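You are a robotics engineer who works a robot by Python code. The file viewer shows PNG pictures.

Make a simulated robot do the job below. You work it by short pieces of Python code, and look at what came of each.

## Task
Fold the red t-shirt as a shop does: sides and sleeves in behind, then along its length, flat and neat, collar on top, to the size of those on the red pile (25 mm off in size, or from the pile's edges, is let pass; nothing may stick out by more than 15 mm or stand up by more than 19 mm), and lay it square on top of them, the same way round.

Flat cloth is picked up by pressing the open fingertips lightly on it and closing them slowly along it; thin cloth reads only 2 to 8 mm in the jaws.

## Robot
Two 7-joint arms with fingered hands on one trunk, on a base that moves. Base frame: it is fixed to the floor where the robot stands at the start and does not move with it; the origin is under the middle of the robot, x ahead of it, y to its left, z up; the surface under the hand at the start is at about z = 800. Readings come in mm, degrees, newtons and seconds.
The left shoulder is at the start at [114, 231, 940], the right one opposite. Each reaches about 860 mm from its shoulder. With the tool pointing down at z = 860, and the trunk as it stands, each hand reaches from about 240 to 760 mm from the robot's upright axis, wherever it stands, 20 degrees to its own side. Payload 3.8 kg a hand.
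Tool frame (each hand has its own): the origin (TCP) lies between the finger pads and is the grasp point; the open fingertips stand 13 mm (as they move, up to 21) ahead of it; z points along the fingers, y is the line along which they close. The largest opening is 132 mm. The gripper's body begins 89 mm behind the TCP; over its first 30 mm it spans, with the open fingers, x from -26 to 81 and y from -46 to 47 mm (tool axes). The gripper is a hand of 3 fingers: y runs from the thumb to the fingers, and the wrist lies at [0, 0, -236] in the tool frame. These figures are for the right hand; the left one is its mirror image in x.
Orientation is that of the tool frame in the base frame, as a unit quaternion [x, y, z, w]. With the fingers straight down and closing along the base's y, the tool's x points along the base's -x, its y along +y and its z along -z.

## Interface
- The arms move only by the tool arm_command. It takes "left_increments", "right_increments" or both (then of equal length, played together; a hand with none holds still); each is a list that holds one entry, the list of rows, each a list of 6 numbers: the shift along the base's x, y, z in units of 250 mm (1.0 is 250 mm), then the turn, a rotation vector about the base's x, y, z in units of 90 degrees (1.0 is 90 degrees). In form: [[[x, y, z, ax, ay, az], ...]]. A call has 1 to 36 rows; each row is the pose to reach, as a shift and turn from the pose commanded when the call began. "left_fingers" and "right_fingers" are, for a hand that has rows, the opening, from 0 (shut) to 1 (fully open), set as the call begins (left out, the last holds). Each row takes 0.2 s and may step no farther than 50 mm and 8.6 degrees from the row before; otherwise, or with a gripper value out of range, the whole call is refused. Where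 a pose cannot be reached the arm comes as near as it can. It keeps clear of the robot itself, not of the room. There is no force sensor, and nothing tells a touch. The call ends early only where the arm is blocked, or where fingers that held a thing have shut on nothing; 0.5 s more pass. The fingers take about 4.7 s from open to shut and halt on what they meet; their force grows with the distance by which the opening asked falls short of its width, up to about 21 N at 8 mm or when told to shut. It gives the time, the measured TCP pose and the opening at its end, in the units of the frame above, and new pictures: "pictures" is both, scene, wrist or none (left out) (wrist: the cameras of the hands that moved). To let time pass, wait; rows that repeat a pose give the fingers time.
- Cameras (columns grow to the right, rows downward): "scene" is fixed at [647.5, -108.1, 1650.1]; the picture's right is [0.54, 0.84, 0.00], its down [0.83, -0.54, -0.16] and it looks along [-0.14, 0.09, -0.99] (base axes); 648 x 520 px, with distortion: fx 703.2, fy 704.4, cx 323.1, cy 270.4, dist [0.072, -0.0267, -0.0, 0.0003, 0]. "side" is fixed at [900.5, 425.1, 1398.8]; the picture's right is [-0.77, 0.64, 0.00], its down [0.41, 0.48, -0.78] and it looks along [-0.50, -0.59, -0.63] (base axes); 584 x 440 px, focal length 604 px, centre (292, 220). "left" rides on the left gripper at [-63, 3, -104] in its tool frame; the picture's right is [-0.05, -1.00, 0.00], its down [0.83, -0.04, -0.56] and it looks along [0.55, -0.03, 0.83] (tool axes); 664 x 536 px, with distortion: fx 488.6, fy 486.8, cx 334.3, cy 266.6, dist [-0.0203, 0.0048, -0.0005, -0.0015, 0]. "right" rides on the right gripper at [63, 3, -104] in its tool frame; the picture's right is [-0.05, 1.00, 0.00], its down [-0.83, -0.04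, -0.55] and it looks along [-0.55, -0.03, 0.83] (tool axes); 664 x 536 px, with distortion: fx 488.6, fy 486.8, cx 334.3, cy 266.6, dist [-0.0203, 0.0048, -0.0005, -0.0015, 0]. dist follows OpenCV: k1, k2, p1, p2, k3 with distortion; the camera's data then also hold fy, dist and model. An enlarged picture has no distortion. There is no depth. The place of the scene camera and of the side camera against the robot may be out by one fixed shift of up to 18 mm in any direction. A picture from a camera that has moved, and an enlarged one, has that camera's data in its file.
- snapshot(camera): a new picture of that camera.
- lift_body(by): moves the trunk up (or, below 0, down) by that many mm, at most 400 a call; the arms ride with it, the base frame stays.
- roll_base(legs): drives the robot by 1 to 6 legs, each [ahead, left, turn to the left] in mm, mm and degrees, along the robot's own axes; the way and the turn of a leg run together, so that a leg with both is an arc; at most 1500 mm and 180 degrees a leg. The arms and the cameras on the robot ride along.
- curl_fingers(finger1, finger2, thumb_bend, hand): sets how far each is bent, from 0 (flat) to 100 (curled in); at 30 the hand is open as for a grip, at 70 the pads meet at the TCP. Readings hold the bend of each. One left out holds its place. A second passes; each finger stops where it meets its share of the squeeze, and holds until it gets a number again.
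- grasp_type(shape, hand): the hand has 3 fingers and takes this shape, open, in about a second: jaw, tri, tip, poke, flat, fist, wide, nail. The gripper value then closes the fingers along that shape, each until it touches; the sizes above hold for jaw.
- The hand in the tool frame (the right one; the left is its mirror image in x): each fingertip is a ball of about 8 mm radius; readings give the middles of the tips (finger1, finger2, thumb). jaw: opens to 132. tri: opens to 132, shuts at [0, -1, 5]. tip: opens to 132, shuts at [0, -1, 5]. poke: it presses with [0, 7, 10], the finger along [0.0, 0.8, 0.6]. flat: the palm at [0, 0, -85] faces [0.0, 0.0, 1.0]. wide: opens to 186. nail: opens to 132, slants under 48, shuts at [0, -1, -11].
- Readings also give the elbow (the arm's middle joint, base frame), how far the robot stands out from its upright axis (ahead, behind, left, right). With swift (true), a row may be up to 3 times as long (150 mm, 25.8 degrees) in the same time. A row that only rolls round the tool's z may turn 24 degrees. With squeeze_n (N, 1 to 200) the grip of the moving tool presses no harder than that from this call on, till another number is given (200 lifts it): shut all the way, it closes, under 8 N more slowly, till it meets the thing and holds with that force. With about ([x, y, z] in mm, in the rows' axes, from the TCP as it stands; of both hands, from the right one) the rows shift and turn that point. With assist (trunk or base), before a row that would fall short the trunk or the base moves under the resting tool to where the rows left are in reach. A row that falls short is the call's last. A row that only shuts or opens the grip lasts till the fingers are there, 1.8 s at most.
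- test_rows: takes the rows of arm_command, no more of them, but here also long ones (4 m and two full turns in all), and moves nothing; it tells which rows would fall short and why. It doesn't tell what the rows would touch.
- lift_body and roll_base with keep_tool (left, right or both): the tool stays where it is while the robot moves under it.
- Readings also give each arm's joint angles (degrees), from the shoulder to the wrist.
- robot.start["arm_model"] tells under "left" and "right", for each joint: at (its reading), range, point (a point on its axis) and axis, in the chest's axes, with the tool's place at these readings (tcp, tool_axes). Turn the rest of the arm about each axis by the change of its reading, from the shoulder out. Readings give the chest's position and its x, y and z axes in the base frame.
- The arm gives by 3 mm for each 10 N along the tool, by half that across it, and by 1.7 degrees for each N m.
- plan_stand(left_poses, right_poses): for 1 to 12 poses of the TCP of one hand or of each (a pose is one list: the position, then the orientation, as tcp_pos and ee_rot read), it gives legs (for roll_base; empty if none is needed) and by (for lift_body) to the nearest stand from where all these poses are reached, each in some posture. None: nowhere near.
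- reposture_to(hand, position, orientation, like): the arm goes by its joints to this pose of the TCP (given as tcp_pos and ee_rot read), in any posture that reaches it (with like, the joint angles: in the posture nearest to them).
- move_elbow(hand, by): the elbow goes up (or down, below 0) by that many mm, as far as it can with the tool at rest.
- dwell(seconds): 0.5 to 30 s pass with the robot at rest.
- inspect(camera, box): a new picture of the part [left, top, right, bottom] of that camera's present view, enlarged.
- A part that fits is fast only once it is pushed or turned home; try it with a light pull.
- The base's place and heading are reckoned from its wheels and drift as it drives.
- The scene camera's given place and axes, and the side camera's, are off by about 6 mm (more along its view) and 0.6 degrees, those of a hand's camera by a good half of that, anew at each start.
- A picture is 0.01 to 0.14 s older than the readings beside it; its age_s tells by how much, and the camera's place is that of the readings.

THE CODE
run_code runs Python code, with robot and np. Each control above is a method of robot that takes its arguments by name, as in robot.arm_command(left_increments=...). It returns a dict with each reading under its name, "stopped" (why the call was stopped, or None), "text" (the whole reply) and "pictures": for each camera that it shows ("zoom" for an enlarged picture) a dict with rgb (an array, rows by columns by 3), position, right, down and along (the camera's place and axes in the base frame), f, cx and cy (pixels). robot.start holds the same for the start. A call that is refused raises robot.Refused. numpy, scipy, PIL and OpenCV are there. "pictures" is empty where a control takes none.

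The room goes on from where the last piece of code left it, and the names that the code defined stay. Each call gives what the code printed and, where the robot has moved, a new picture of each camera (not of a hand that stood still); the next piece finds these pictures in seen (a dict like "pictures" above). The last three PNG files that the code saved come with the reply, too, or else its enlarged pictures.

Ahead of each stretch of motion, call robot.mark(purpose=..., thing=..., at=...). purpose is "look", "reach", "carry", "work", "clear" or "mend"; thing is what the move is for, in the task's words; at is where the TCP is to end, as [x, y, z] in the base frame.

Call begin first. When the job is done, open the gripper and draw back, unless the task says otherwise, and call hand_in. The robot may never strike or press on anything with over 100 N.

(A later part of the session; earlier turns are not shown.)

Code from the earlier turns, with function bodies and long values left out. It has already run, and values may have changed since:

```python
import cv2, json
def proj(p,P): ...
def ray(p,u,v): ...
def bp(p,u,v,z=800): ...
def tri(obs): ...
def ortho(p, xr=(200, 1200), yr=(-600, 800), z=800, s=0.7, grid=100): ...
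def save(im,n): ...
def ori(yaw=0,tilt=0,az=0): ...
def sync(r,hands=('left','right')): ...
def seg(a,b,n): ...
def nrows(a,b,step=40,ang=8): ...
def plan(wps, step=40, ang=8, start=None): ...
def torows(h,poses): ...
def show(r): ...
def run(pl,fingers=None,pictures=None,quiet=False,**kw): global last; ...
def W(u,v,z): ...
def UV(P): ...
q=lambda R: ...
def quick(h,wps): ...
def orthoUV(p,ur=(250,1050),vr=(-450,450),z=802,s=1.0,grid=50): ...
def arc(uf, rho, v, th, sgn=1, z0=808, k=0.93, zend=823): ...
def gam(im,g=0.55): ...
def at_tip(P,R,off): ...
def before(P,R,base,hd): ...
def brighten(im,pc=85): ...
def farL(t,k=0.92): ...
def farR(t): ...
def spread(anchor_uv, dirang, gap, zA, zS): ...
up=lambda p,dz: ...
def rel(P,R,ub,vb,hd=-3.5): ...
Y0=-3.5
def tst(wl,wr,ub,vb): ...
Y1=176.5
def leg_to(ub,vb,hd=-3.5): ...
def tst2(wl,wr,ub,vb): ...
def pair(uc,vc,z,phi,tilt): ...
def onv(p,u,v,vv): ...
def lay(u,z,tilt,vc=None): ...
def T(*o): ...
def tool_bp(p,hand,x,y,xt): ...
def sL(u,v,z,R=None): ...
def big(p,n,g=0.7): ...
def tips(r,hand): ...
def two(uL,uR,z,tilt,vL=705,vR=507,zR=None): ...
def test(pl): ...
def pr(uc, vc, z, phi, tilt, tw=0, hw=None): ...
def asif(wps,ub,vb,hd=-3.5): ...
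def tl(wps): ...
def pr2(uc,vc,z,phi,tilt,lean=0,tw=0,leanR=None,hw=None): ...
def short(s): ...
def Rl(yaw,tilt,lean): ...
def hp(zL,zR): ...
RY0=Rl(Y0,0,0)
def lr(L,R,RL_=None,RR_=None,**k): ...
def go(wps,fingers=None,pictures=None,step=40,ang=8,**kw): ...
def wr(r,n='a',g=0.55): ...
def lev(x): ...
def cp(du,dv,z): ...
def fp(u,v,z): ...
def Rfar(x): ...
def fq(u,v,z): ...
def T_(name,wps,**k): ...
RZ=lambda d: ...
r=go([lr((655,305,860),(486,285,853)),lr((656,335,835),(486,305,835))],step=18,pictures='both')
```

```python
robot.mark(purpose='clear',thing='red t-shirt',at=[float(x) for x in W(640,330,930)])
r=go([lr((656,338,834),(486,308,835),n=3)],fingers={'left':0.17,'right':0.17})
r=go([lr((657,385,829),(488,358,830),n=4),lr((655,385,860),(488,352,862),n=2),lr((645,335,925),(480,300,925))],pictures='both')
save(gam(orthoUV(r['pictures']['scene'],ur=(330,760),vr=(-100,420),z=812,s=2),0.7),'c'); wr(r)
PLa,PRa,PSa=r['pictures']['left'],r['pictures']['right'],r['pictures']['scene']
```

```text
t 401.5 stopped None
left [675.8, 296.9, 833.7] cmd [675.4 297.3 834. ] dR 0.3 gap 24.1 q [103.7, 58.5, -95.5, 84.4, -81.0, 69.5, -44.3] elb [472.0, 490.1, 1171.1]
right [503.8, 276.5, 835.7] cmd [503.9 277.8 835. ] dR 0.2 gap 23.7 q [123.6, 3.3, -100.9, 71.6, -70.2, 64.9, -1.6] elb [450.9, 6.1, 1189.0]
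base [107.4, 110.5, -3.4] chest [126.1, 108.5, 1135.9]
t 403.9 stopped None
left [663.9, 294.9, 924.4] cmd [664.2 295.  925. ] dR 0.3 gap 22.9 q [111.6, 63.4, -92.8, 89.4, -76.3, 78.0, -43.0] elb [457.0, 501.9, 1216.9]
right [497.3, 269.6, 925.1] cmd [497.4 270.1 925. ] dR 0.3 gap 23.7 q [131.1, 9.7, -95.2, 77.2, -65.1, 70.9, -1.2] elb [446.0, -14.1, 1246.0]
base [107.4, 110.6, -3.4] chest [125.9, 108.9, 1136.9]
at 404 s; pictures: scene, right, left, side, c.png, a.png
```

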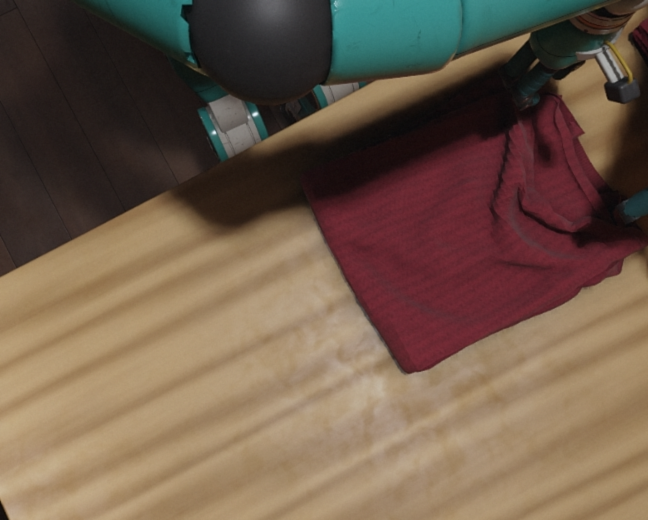

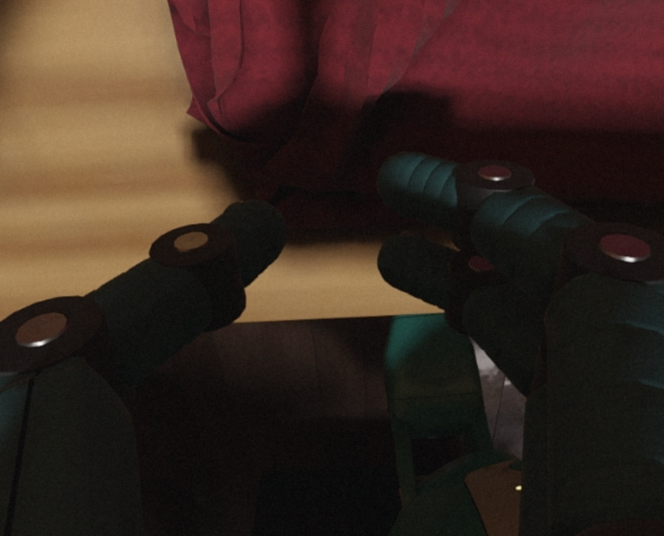

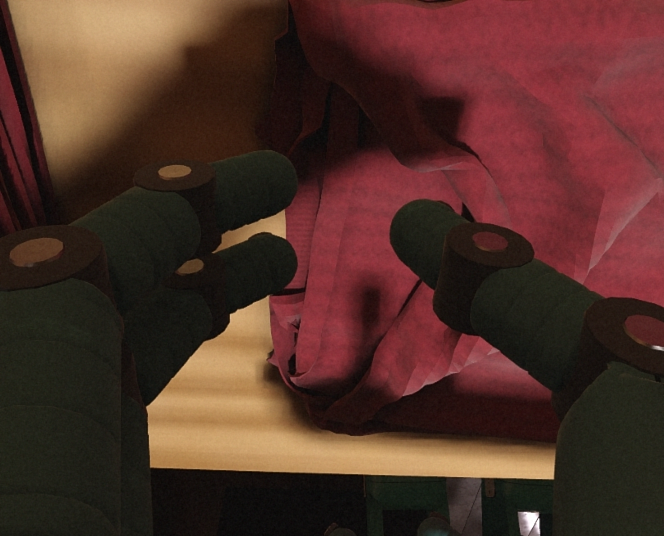

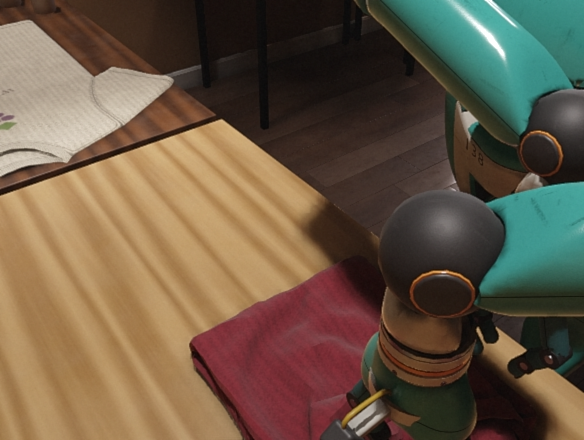

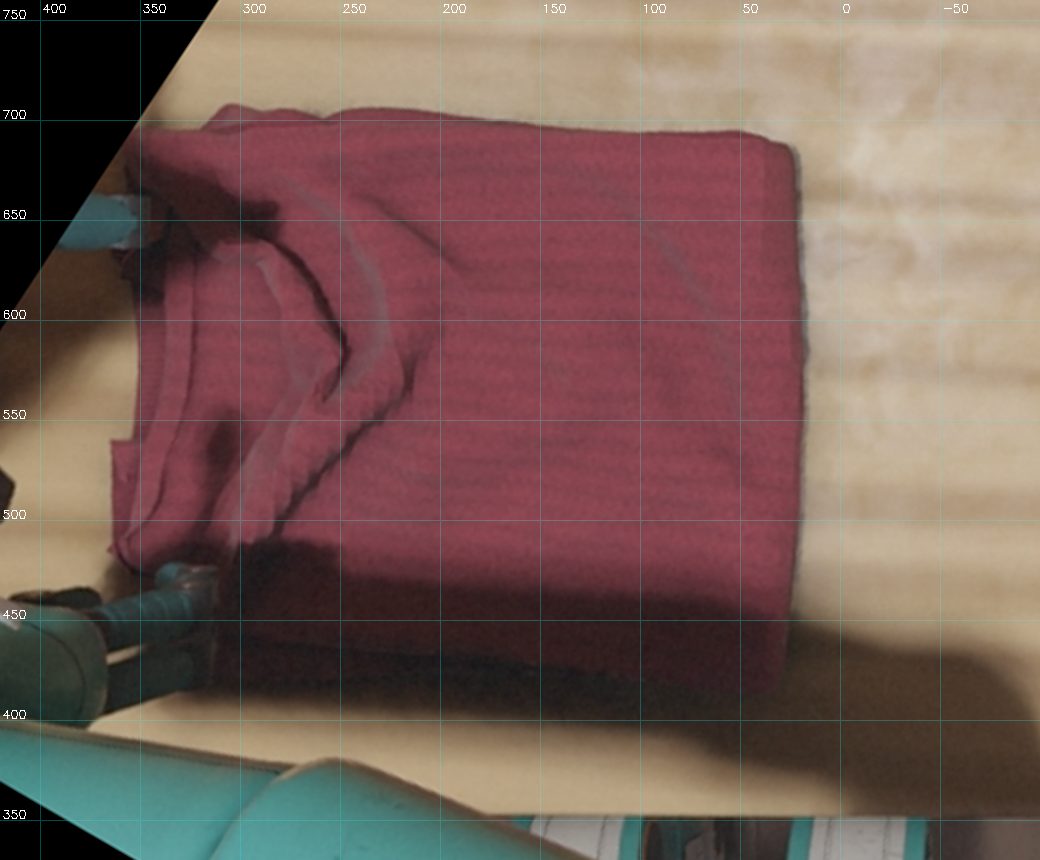

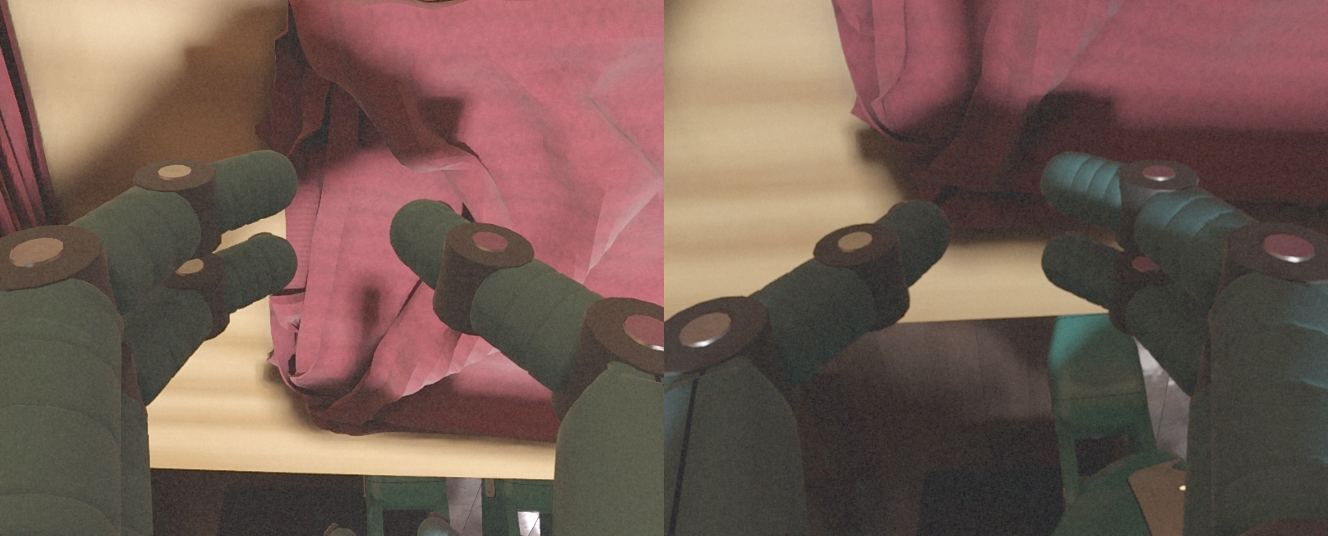

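```python
z1=robot.inspect(camera='scene',box=[460,60,648,300])['pictures']['zoom']
save(cv2.resize(gam(z1['rgb'],0.5),None,fx=1.8,fy=1.8,interpolation=cv2.INTER_CUBIC),'a')
z2=robot.inspect(camera='left',box=[240,100,620,460])['pictures']['zoom']
save(cv2.resize(gam(z2['rgb'],0.5),None,fx=1.8,fy=1.8,interpolation=cv2.INTER_CUBIC),'b')
z3=robot.inspect(camera='right',box=[140,0,480,270])['pictures']['zoom']
save(cv2.resize(gam(z3['rgb'],0.4),None,fx=1.8,fy=1.8,interpolation=cv2.INTER_CUBIC),'c')
```

```text
at 404 s; pictures: a.png, b.png, c.png
```

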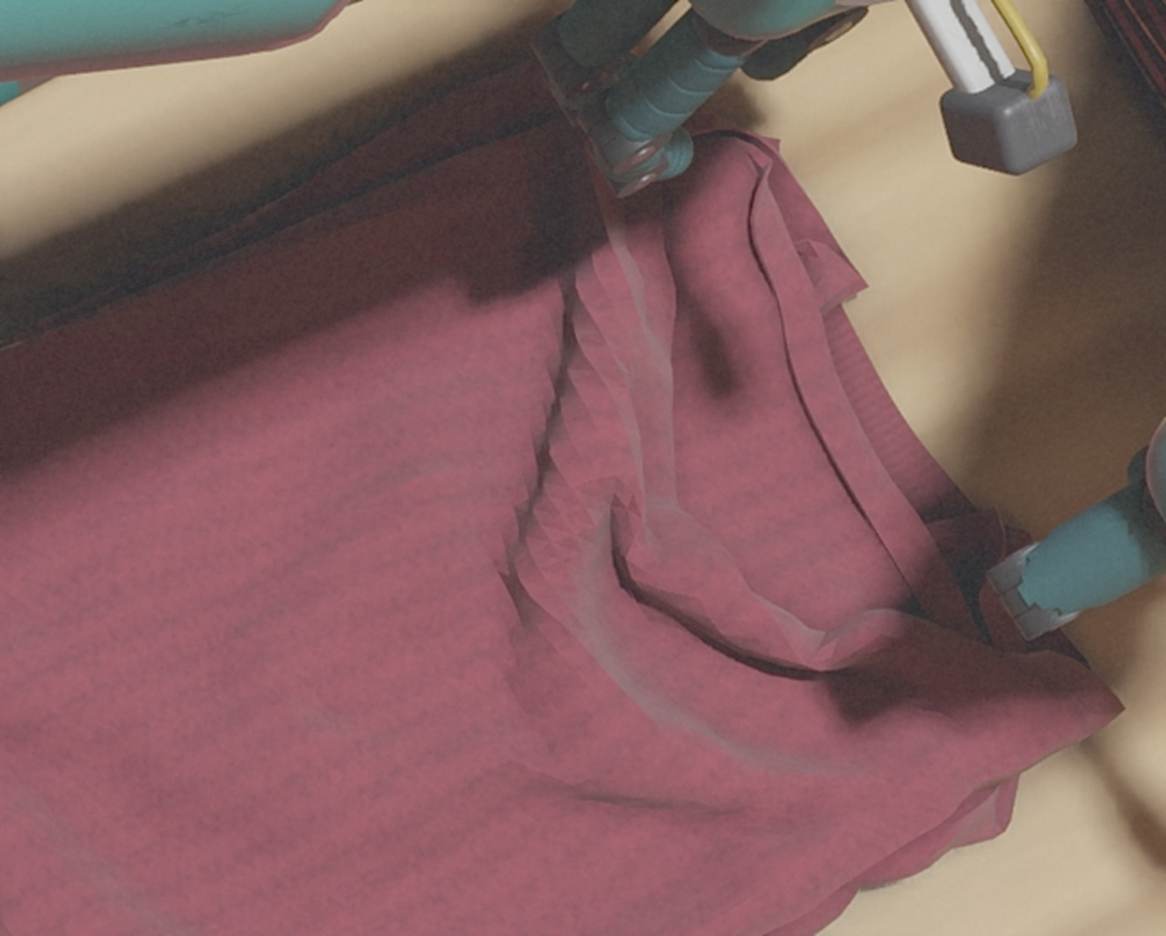

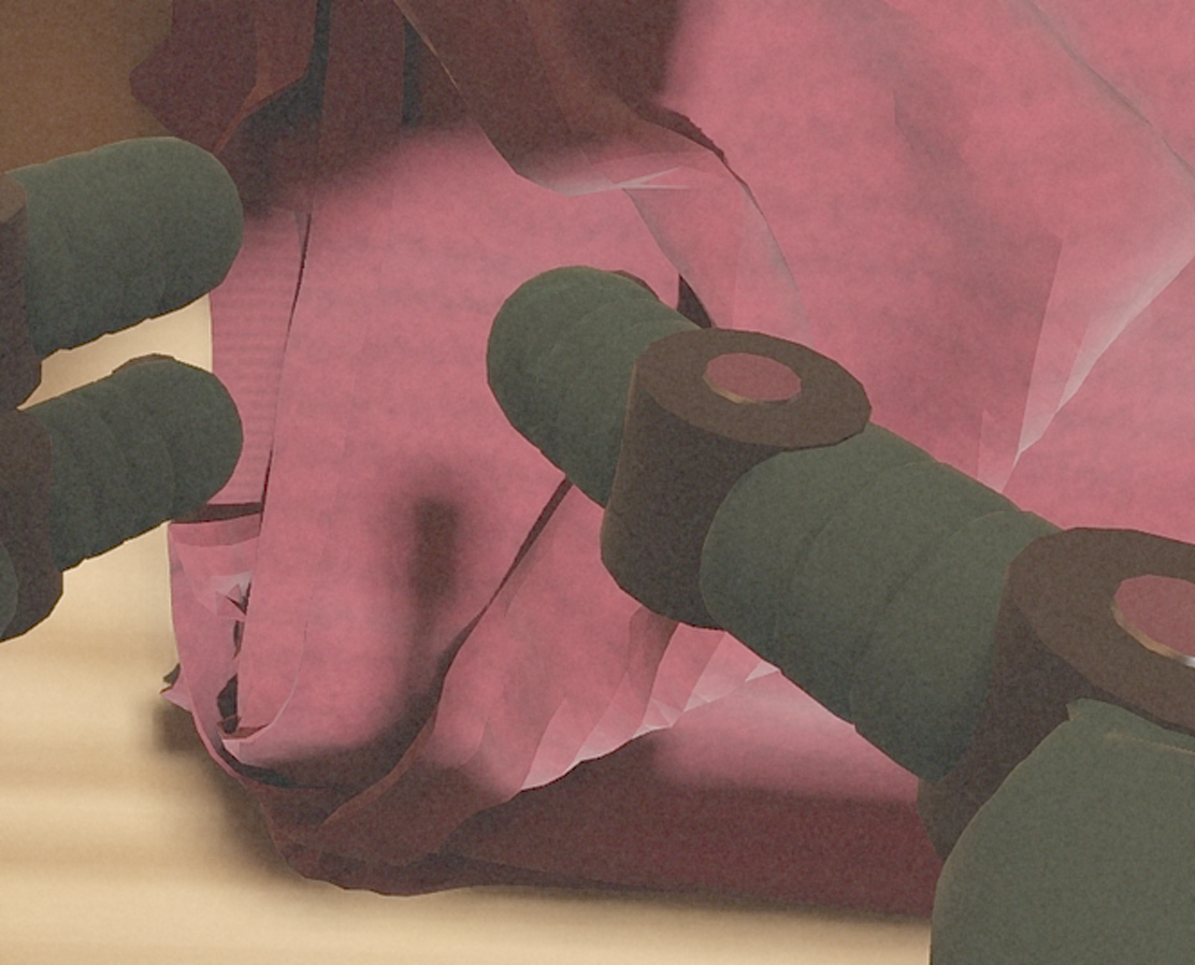

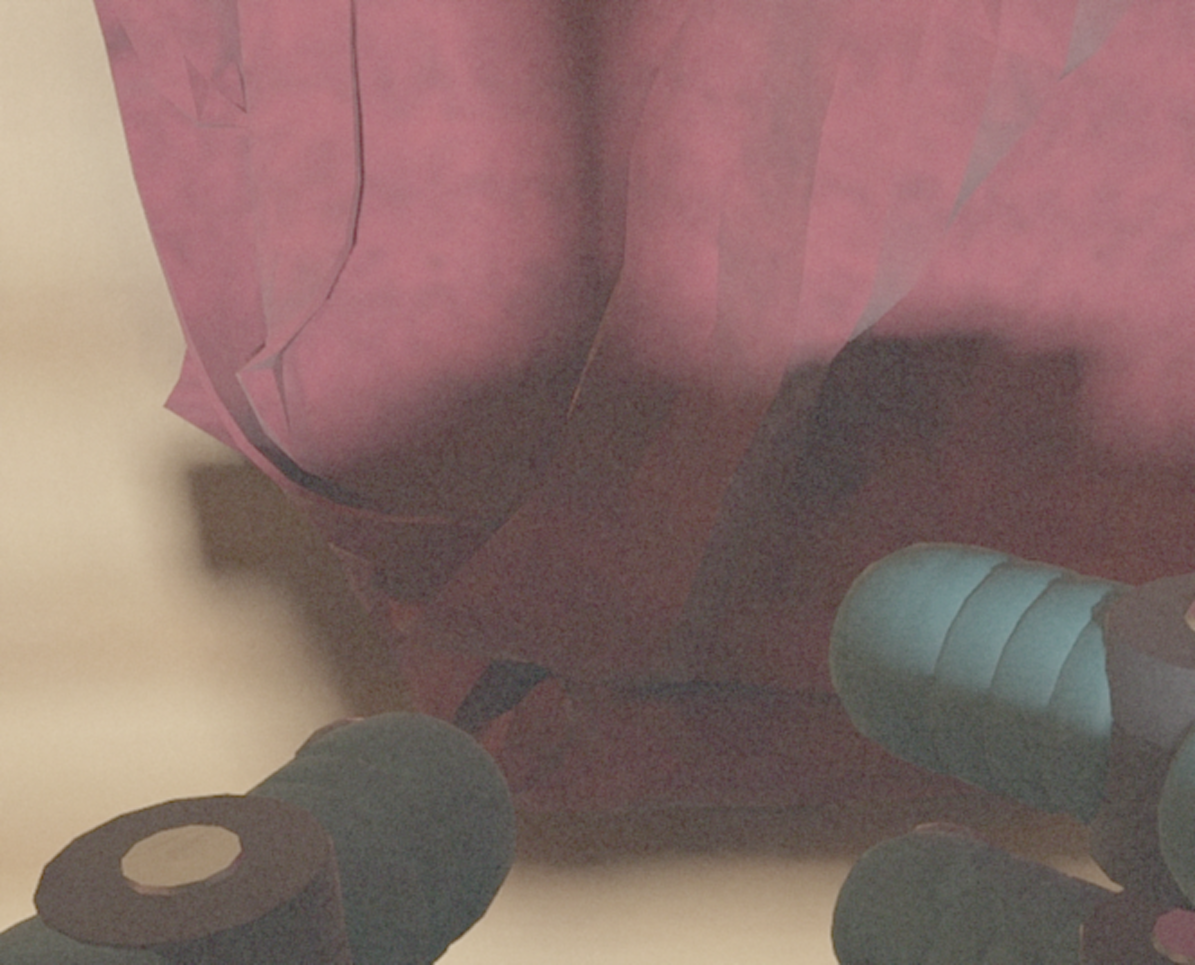

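```python
def zz(p): return (p[0]/1.8,p[1]/1.8)
pairs={'kink':((820,650),(625,187)),'band outer far':((825,677),(722,155)),'flapcorner':((866,287),(170,523)),'collar tip':((778,140),(162,692)),'hemband near':((768,165),(222,740)),'crease mark':((500,565),(1020,452))}
for k,(a,b) in pairs.items():
    try: print(k,T(z1,zz(a),z2,zz(b)))
    except Exception as e: print(k,e)
for zv in (815,825,835):
    pass
save(np.hstack([gam(orthoUV(p,ur=(400,730),vr=(170,390),z=822,s=2.2,grid=20),0.5) for p in (z1,PLa,PRa)]),'a')
```

```text
kink 'str' object is not callable
band outer far 'str' object is not callable
flapcorner 'str' object is not callable
collar tip 'str' object is not callable
hemband near 'str' object is not callable
crease mark 'str' object is not callable
at 404 s; pictures: a.png
```

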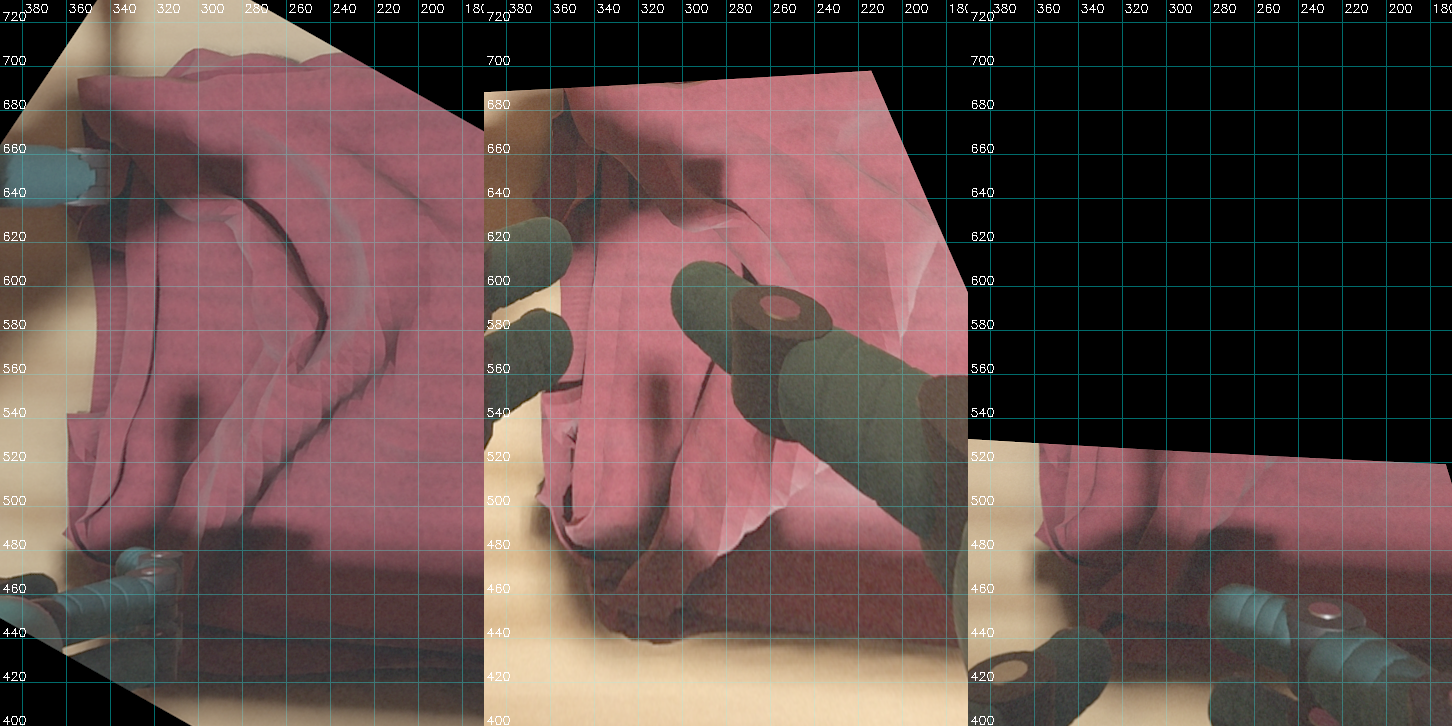

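```python
pairs={'kink':((820,650),(625,187)),'band outer far':((825,677),(722,155)),'flapcorner':((866,287),(170,523)),'collar tip':((778,140),(162,692)),'hemband near':((768,165),(222,740)),'crease mark':((500,565),(1020,452)),'edge far':((885,612),(520,178))}
for k,(a,b) in pairs.items():
    X,e=tri([(z1,*zz(a)),(z2,*zz(b))]); print(k,UV(X),np.round(e,1))
X,e=tri([(z3,*zz((165,405))),(z2,*zz((162,692)))]); print('collar tip LR',UV(X),e)
X,e=tri([(z3,*zz((240,372))),(z2,*zz((222,740)))]); print('hemband LR',UV(X),e)
X,e=tri([(z3,*zz((850,342))),(z2,*zz((520,792)))]); print('shadow LR',UV(X),e)
```

```text
kink [630.6 284.7 824.2] [3.4 3.4]
band outer far [640.1 274.9 837.1] [1.6 1.6]
flapcorner [540.8 365.6 808.7] [0.4 0.4]
collar tip [484.5 370.1 802.9] [1.2 1.2]
hemband near [493.7 352.8 825. ] [0.2 0.2]
crease mark [570.7 206.  826.5] [8.8 8.8]
edge far [632.2 304.3 831.1] [1.5 1.5]
collar tip LR [479.6 369.  796.4] [0.968917282718217, 0.9689172827180847]
hemband LR [489.4 352.  820.5] [1.4049614210127521, 1.4049614210128123]
shadow LR [492.3 283.3 835.3] [4.084756688835816, 4.0847566888358]
at 404 s; pictures: none, as the robot has not moved
```

```python
robot.mark(purpose='mend',thing='red t-shirt',at=[float(x) for x in W(592,332,836)])
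Rp=(435,270,905)
r=go([lr((592,268,870),Rp),lr((592,268,830),Rp,n=3)],fingers={'left':0.26},pictures='wrist')
pA=r['pictures']
r=go([{'left':(W(592,268,830),RY0),'n':5}],fingers={'left':0})
print(UV(r['left_tcp_pos']),r['left_fingertips'])
r=go([{'left':(W(592,280,842),RY0),'n':2},{'left':(W(590,315,842),RY0),'n':3}],pictures='both')
print(r['left_fingertips'])
save(gam(np.hstack([pA['left']['rgb'],r['pictures']['left']['rgb']]),0.5),'a')
save(gam(orthoUV(r['pictures']['scene'],ur=(330,760),vr=(-100,420),z=815,s=2),0.6),'c')
```

```text
t 405.5 stopped None
left [607.6, 231.1, 829.4] cmd [607.3 231.4 830. ] dR 0.3 gap 34.8 q [106.0, 56.1, -97.0, 99.7, -85.5, 67.4, -25.8] elb [478.1, 474.9, 1179.1]
right [450.8, 242.8, 905.2] cmd [450.7 242.9 905. ] dR 0.3 gap 23.7 q [132.0, 13.7, -96.9, 92.6, -68.6, 64.9, 9.3] elb [449.9, -33.9, 1257.1]
base [107.4, 110.5, -3.4] chest [125.9, 108.6, 1136.6]
t 408.6 stopped None
left [607.5, 231.1, 829.7] cmd [607.3 231.4 830. ] dR 0.2 gap 0.0 q [106.1, 56.1, -97.0, 99.8, -85.6, 67.4, -25.8] elb [476.9, 474.8, 1178.7]
right [450.7, 242.7, 905.2] cmd [450.7 242.9 905. ] dR 0.3 gap 23.7 q [132.0, 13.7, -96.9, 92.6, -68.6, 64.9, 9.3] elb [449.9, -33.9, 1257.1]
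base [107.4, 110.5, -3.4] chest [125.8, 108.5, 1136.7]
[592.3 267.8 829.7] [[-11.7, 7.2, 4.8], [11.6, 7.2, 7.1], [-0.1, -8.8, 5.3]]
t 410.0 stopped None
left [608.0, 278.2, 842.3] cmd [608.1 278.4 842. ] dR 0.3 gap 0.0 q [105.5, 63.7, -96.6, 102.6, -85.0, 68.0, -30.7] elb [456.8, 511.9, 1188.3]
right [450.7, 242.8, 905.2] cmd [450.7 242.9 905. ] dR 0.3 gap 23.7 q [132.0, 13.7, -96.9, 92.6, -68.6, 64.9, 9.3] elb [449.9, -33.9, 1257.1]
base [107.4, 110.5, -3.4] chest [125.8, 108.6, 1136.7]
[[-11.7, 7.2, 4.8], [11.6, 7.2, 7.1], [-0.1, -8.8, 5.3]]
at 410 s; pictures: scene, right, left, side, a.png, c.png
```

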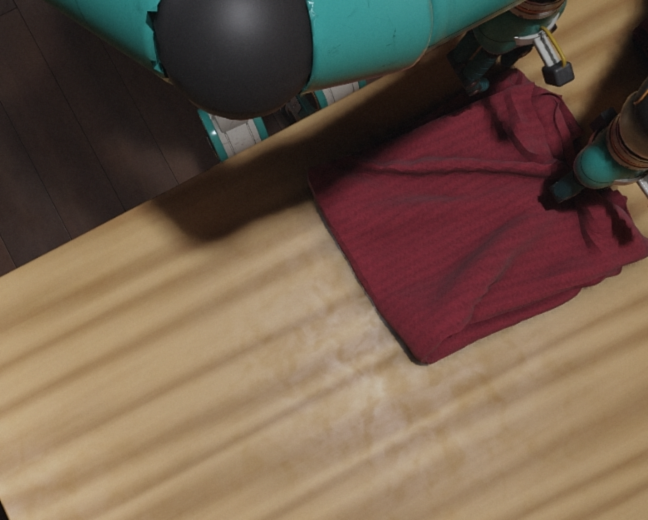

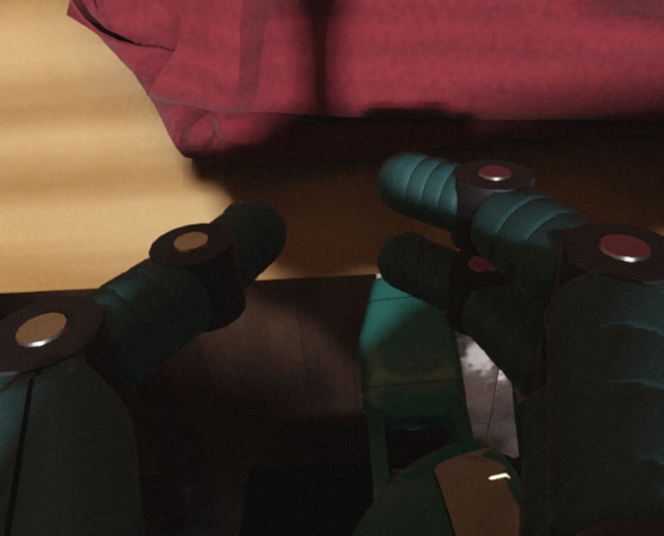

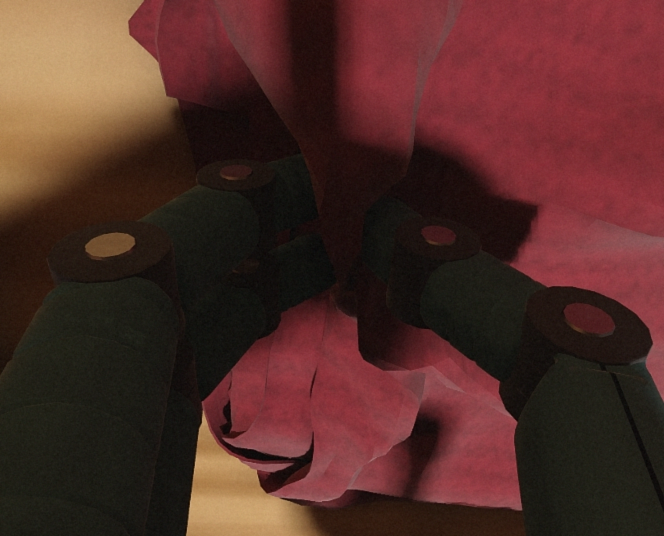

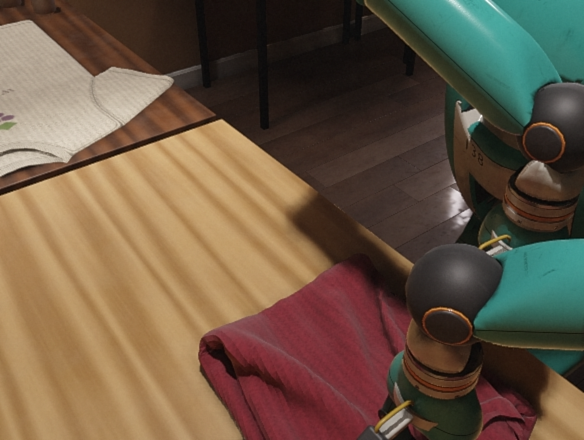

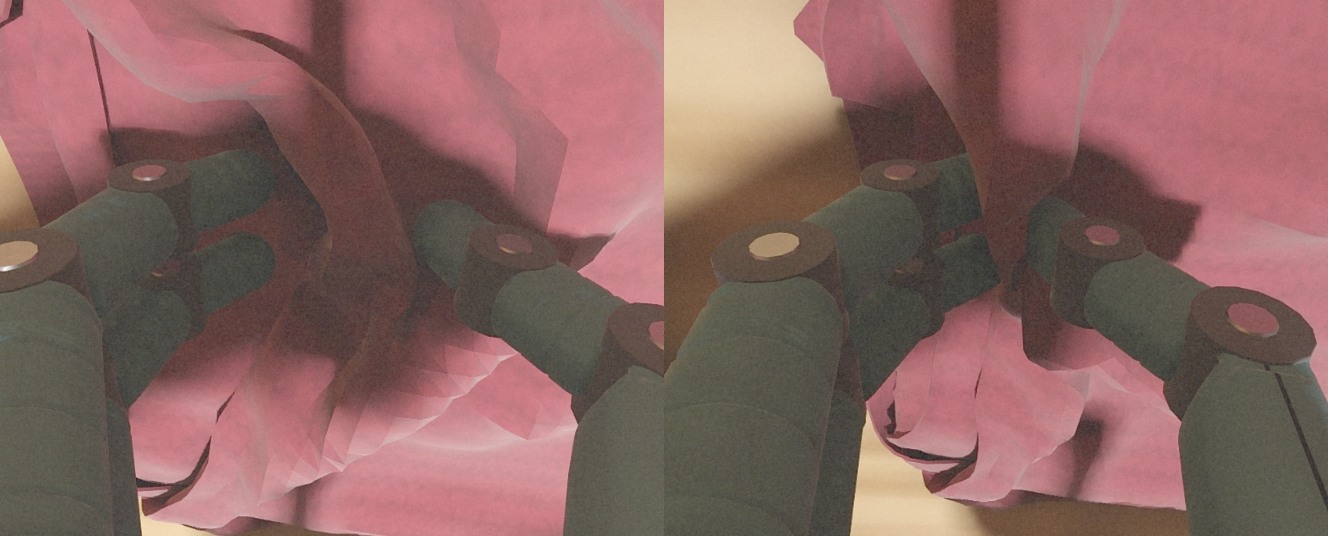

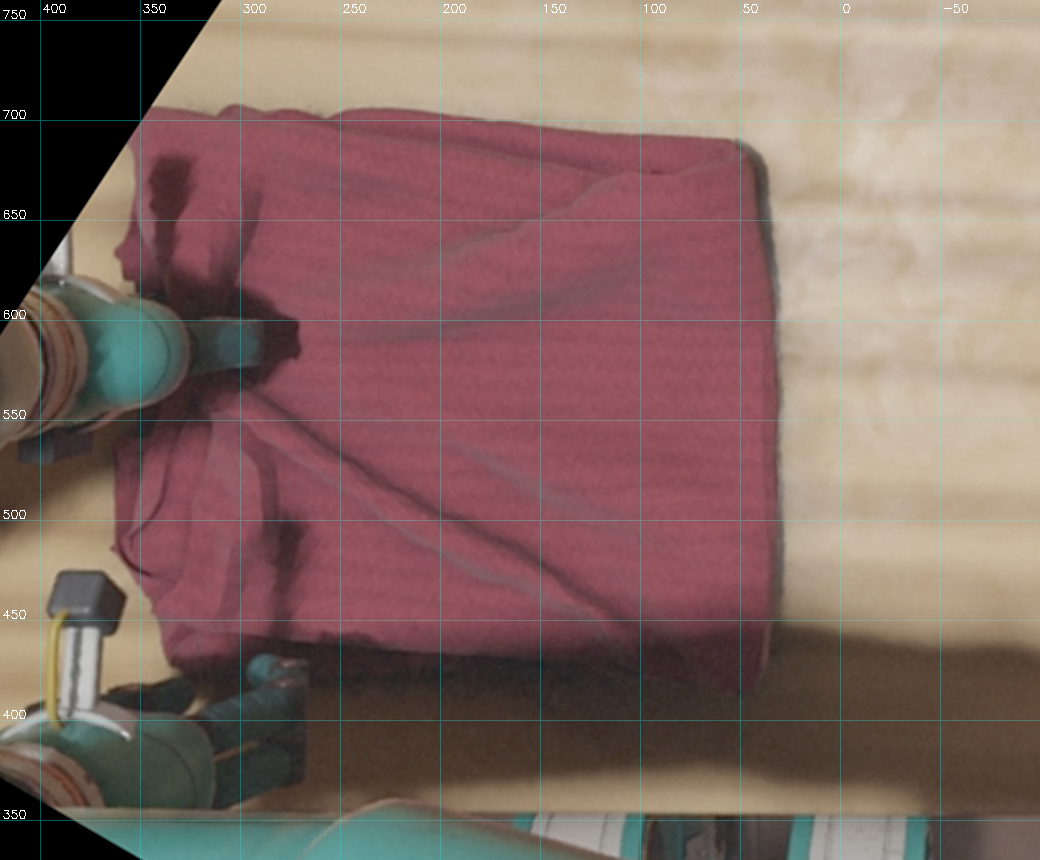

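```python
r=go([{'left':(W(588,290,832),RY0),'n':3}],pictures='scene')
a=gam(orthoUV(r['pictures']['scene'],ur=(380,730),vr=(-20,400),z=815,s=1.6),0.6)
r=go([{'left':(W(588,300,832),RY0),'n':3}],fingers={'left':0.2})
r=go([{'left':(W(588,372,830),RY0),'n':5},{'left':(W(590,372,860),RY0),'n':2},{'left':(W(620,335,925),RY0)}],pictures='both')
b=gam(orthoUV(r['pictures']['scene'],ur=(380,730),vr=(-20,400),z=815,s=1.6),0.6)
save(np.hstack([a,b]),'a'); big(r['pictures']['left'],'b',0.55)
```

```text
t 411.5 stopped None
left [604.5, 252.9, 831.6] cmd [604.6 253.6 832. ] dR 0.2 gap 0.0 q [105.1, 59.8, -96.5, 101.9, -86.2, 67.6, -27.2] elb [468.1, 494.0, 1180.0]
right [450.8, 242.7, 905.2] cmd [450.7 242.9 905. ] dR 0.3 gap 23.7 q [132.0, 13.7, -96.9, 92.6, -68.6, 64.9, 9.3] elb [449.9, -33.9, 1257.1]
base [107.4, 110.5, -3.4] chest [125.9, 108.4, 1136.7]
t 412.8 stopped None
left [605.1, 262.9, 831.9] cmd [605.2 263.5 832. ] dR 0.2 gap 27.0 q [104.7, 61.2, -96.5, 102.2, -86.2, 67.5, -28.4] elb [463.8, 501.0, 1180.9]
right [450.7, 242.7, 905.2] cmd [450.7 242.9 905. ] dR 0.3 gap 23.7 q [132.0, 13.7, -96.9, 92.6, -68.6, 64.9, 9.3] elb [449.9, -33.9, 1257.1]
base [107.4, 110.5, -3.4] chest [125.8, 108.6, 1136.7]
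t 415.4 stopped None
left [639.8, 295.7, 925.0] cmd [639.3 296.5 925. ] dR 0.2 gap 26.3 q [112.3, 66.5, -93.5, 96.2, -76.7, 76.9, -39.4] elb [447.2, 515.0, 1223.0]
right [450.7, 242.6, 905.0] cmd [450.7 242.9 905. ] dR 0.2 gap 23.7 q [132.0, 13.7, -97.0, 92.6, -68.6, 64.9, 9.3] elb [449.9, -33.9, 1257.1]
base [107.4, 110.5, -3.4] chest [125.8, 108.7, 1136.8]
at 415 s; pictures: scene, left, side, a.png, b.png
```

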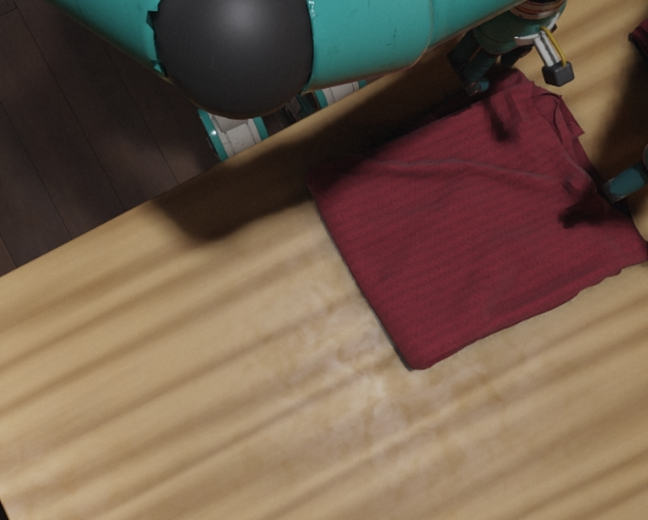

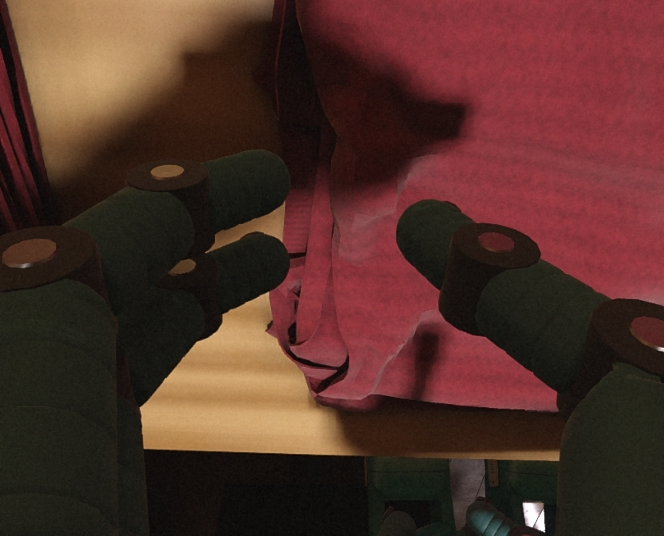

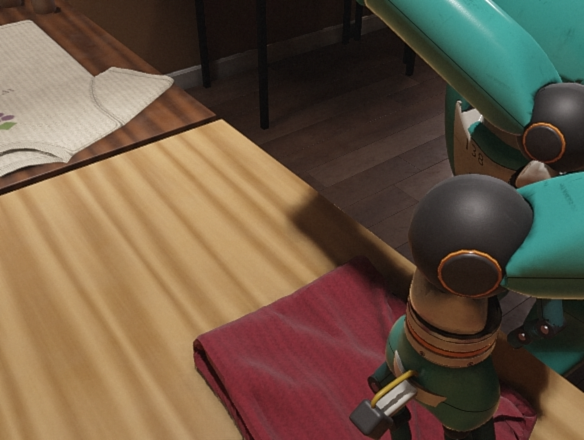

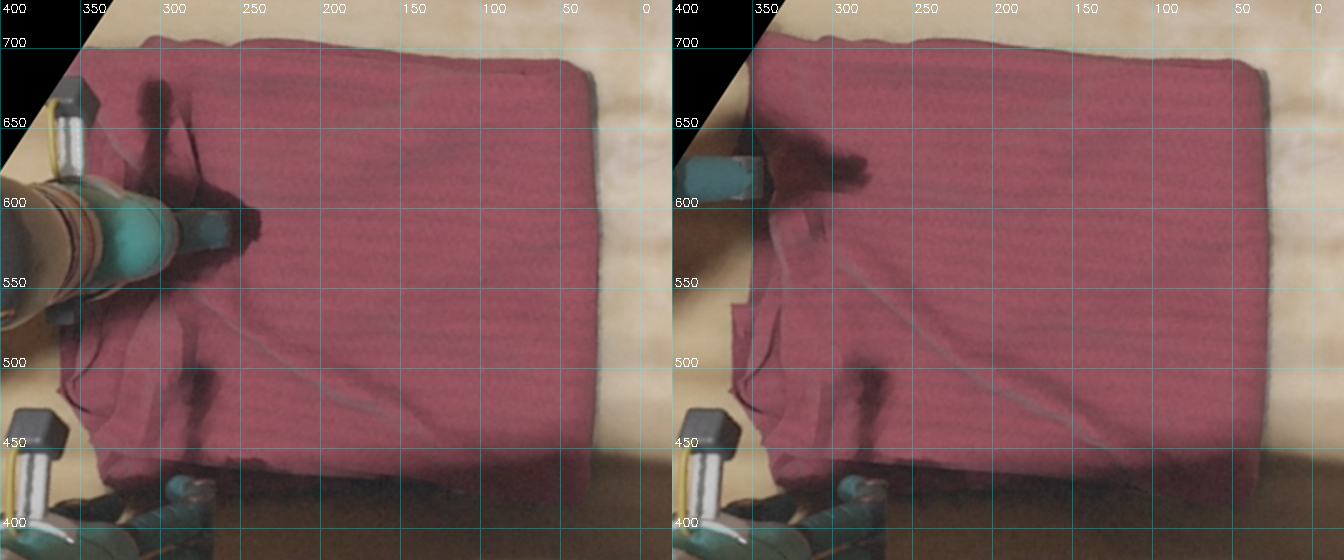

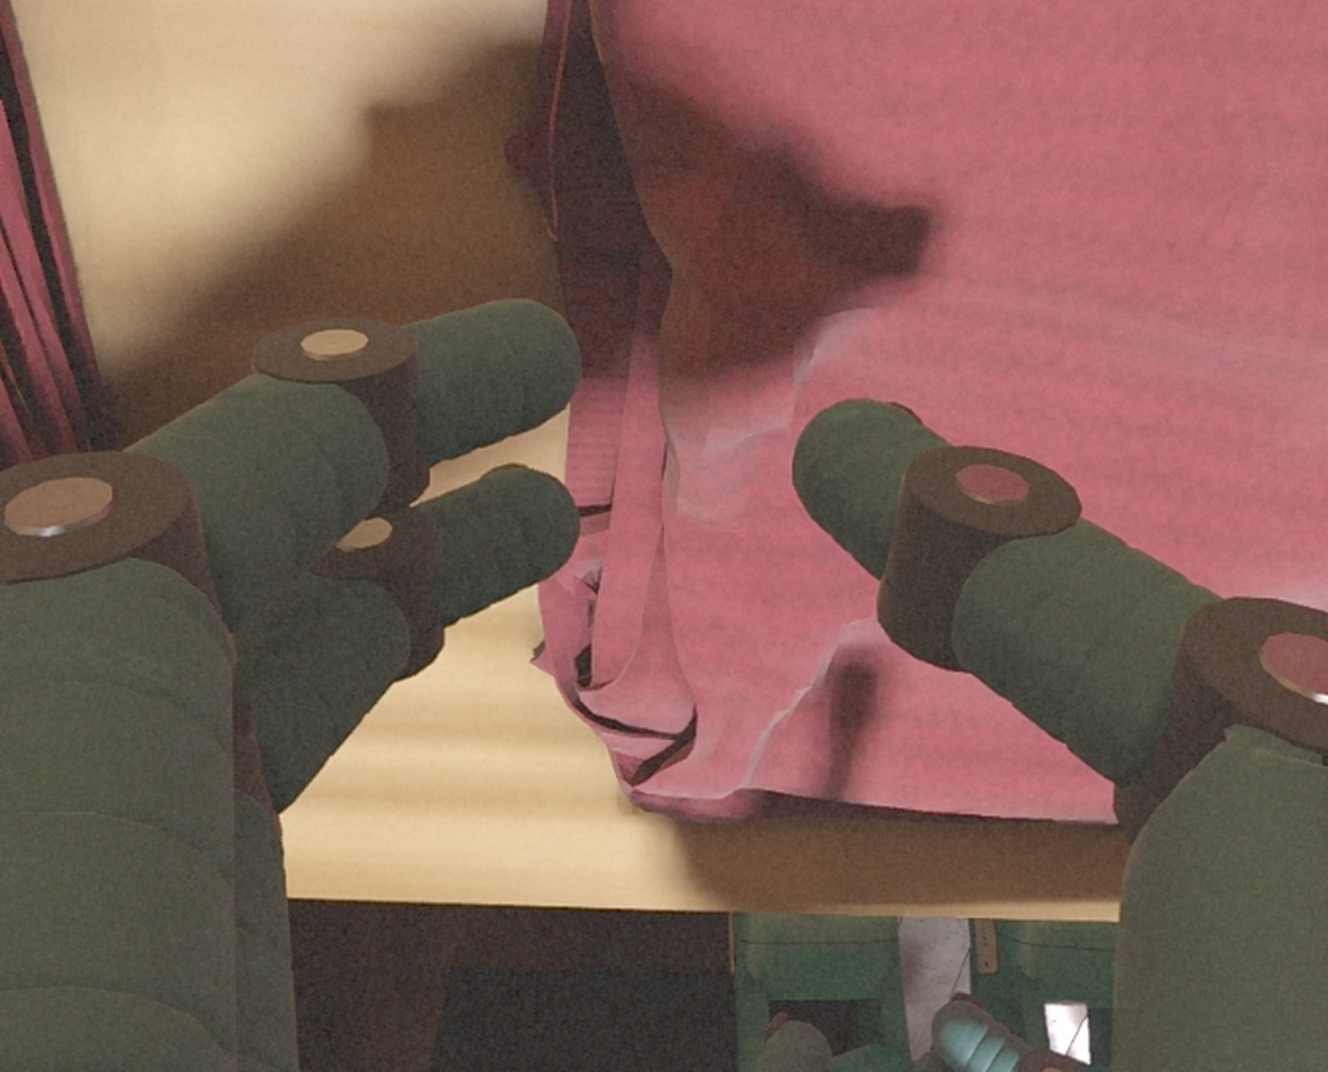

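```python
robot.mark(purpose='work',thing='red t-shirt',at=[float(x) for x in W(474,365,829)])
YL,YR=ori(Y0-2),ori(Y1-2)
Lp=(664,198,865)
r=go([lr((650,265,895),(472,288,850),YL),lr(Lp,(472,292,829),YL,n=3),lr(Lp,(470,368,828),YL,n=5),lr(Lp,(470,366,862),YL,n=2)],fingers={'left':1.0})
robot.mark(purpose='reach',thing='red t-shirt',at=[float(x) for x in W(472,205,822)])
r=go([lr(Lp,(472,205,865),YL,YR)],fingers={'right':1.0},step=25,pictures='both')
save(gam(orthoUV(r['pictures']['scene'],ur=(330,760),vr=(-100,420),z=812,s=2),0.6),'c'); wr(r)
```

```text
Traceback (most recent call last):
  File "code170", line 4, in <module>
    r=go([lr((650,265,895),(472,288,850),YL),lr(Lp,(472,292,829),YL,n=3),lr(Lp,(470,368,828),YL,n=5),lr(Lp,(470,366,862),YL,n=2)],fingers={'left':1.0})
  File "code124", line 8, in go
    if 'every row is in reach' not in t['text']: raise RuntimeError(t['text'][:700])
                                                 ^^^^^^^^^^^^^^^^^^^^^^^^^^^^^^^^^^^
RuntimeError: right hand would fall short: row 13 (row 13: the arm would meet the other arm; short by 11.0 mm and 0.0 degrees; another posture of the arm reaches the last pose; with assist the robot looks for a place from which the rows are in reach)
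left fingertips at the last pose, as now bent (base frame): [[689.0, 177.0, 860.0], [665.0, 179.0, 860.0], [673.0, 135.0, 861.0]]
right fingertips at the last pose, as now bent (base frame): [[502.0, 315.0, 857.0], [478.0, 318.0, 857.0], [493.0, 357.0, 858.0]]
at 415 s; pictures: scene, side
```

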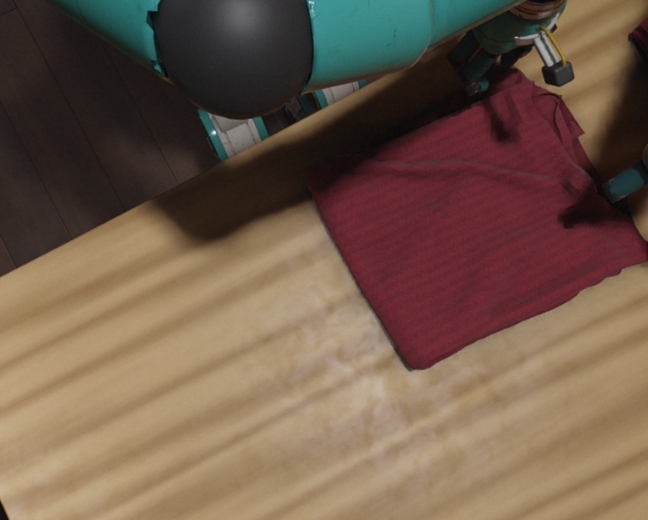

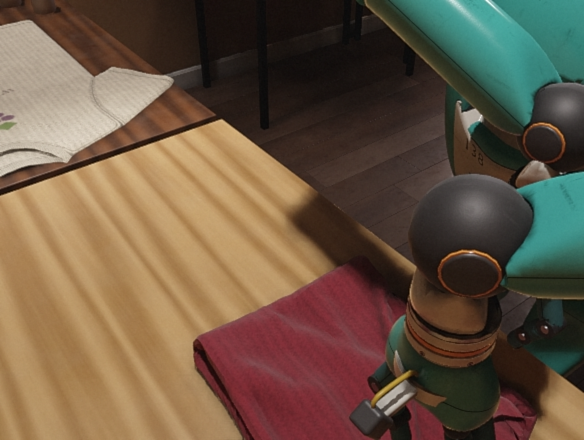

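```python
robot.mark(purpose='work',thing='red t-shirt',at=[float(x) for x in W(470,368,829)])
Lw=(655,335,915)
r=go([lr((640,335,920),(472,288,850),YL),lr(Lw,(472,292,829),YL,n=3),lr(Lw,(470,366,828),YL,n=5),lr(Lw,(470,364,862),YL,n=2)],fingers={'left':1.0})
robot.mark(purpose='reach',thing='red t-shirt',at=[float(x) for x in W(472,205,822)])
r=go([lr(Lp,(472,205,865),YL,YR)],fingers={'right':1.0},step=25,pictures='both')
save(gam(orthoUV(r['pictures']['scene'],ur=(330,760),vr=(-100,420),z=812,s=2),0.6),'c'); wr(r)
```

```text
t 418.2 stopped None
left [674.3, 294.2, 914.6] cmd [674.2 294.4 915. ] dR 0.3 gap 131.7 q [110.5, 61.8, -92.9, 86.4, -76.6, 77.4, -46.3] elb [462.0, 495.1, 1209.9]
right [491.2, 333.6, 862.6] cmd [491.3 334.6 862. ] dR 0.2 gap 23.7 q [125.3, -6.2, -95.9, 57.8, -68.2, 71.5, -4.4] elb [423.8, 54.1, 1183.0]
base [107.4, 110.5, -3.4] chest [125.7, 108.5, 1136.8]
t 420.2 stopped None
left [674.6, 157.2, 864.9] cmd [674.8 157.1 865. ] dR 0.3 gap 131.7 q [110.3, 40.9, -93.9, 75.8, -78.0, 74.1, -36.1] elb [504.1, 389.0, 1178.0]
right [483.6, 175.0, 865.2] cmd [483.6 175.8 865. ] dR 0.3 gap 131.7 q [127.0, 22.5, -102.6, 99.3, -74.5, 60.7, 8.0] elb [467.0, -90.0, 1240.9]
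base [107.4, 110.6, -3.4] chest [126.3, 109.0, 1135.6]
at 420 s; pictures: scene, right, left, side, c.png, a.png
```

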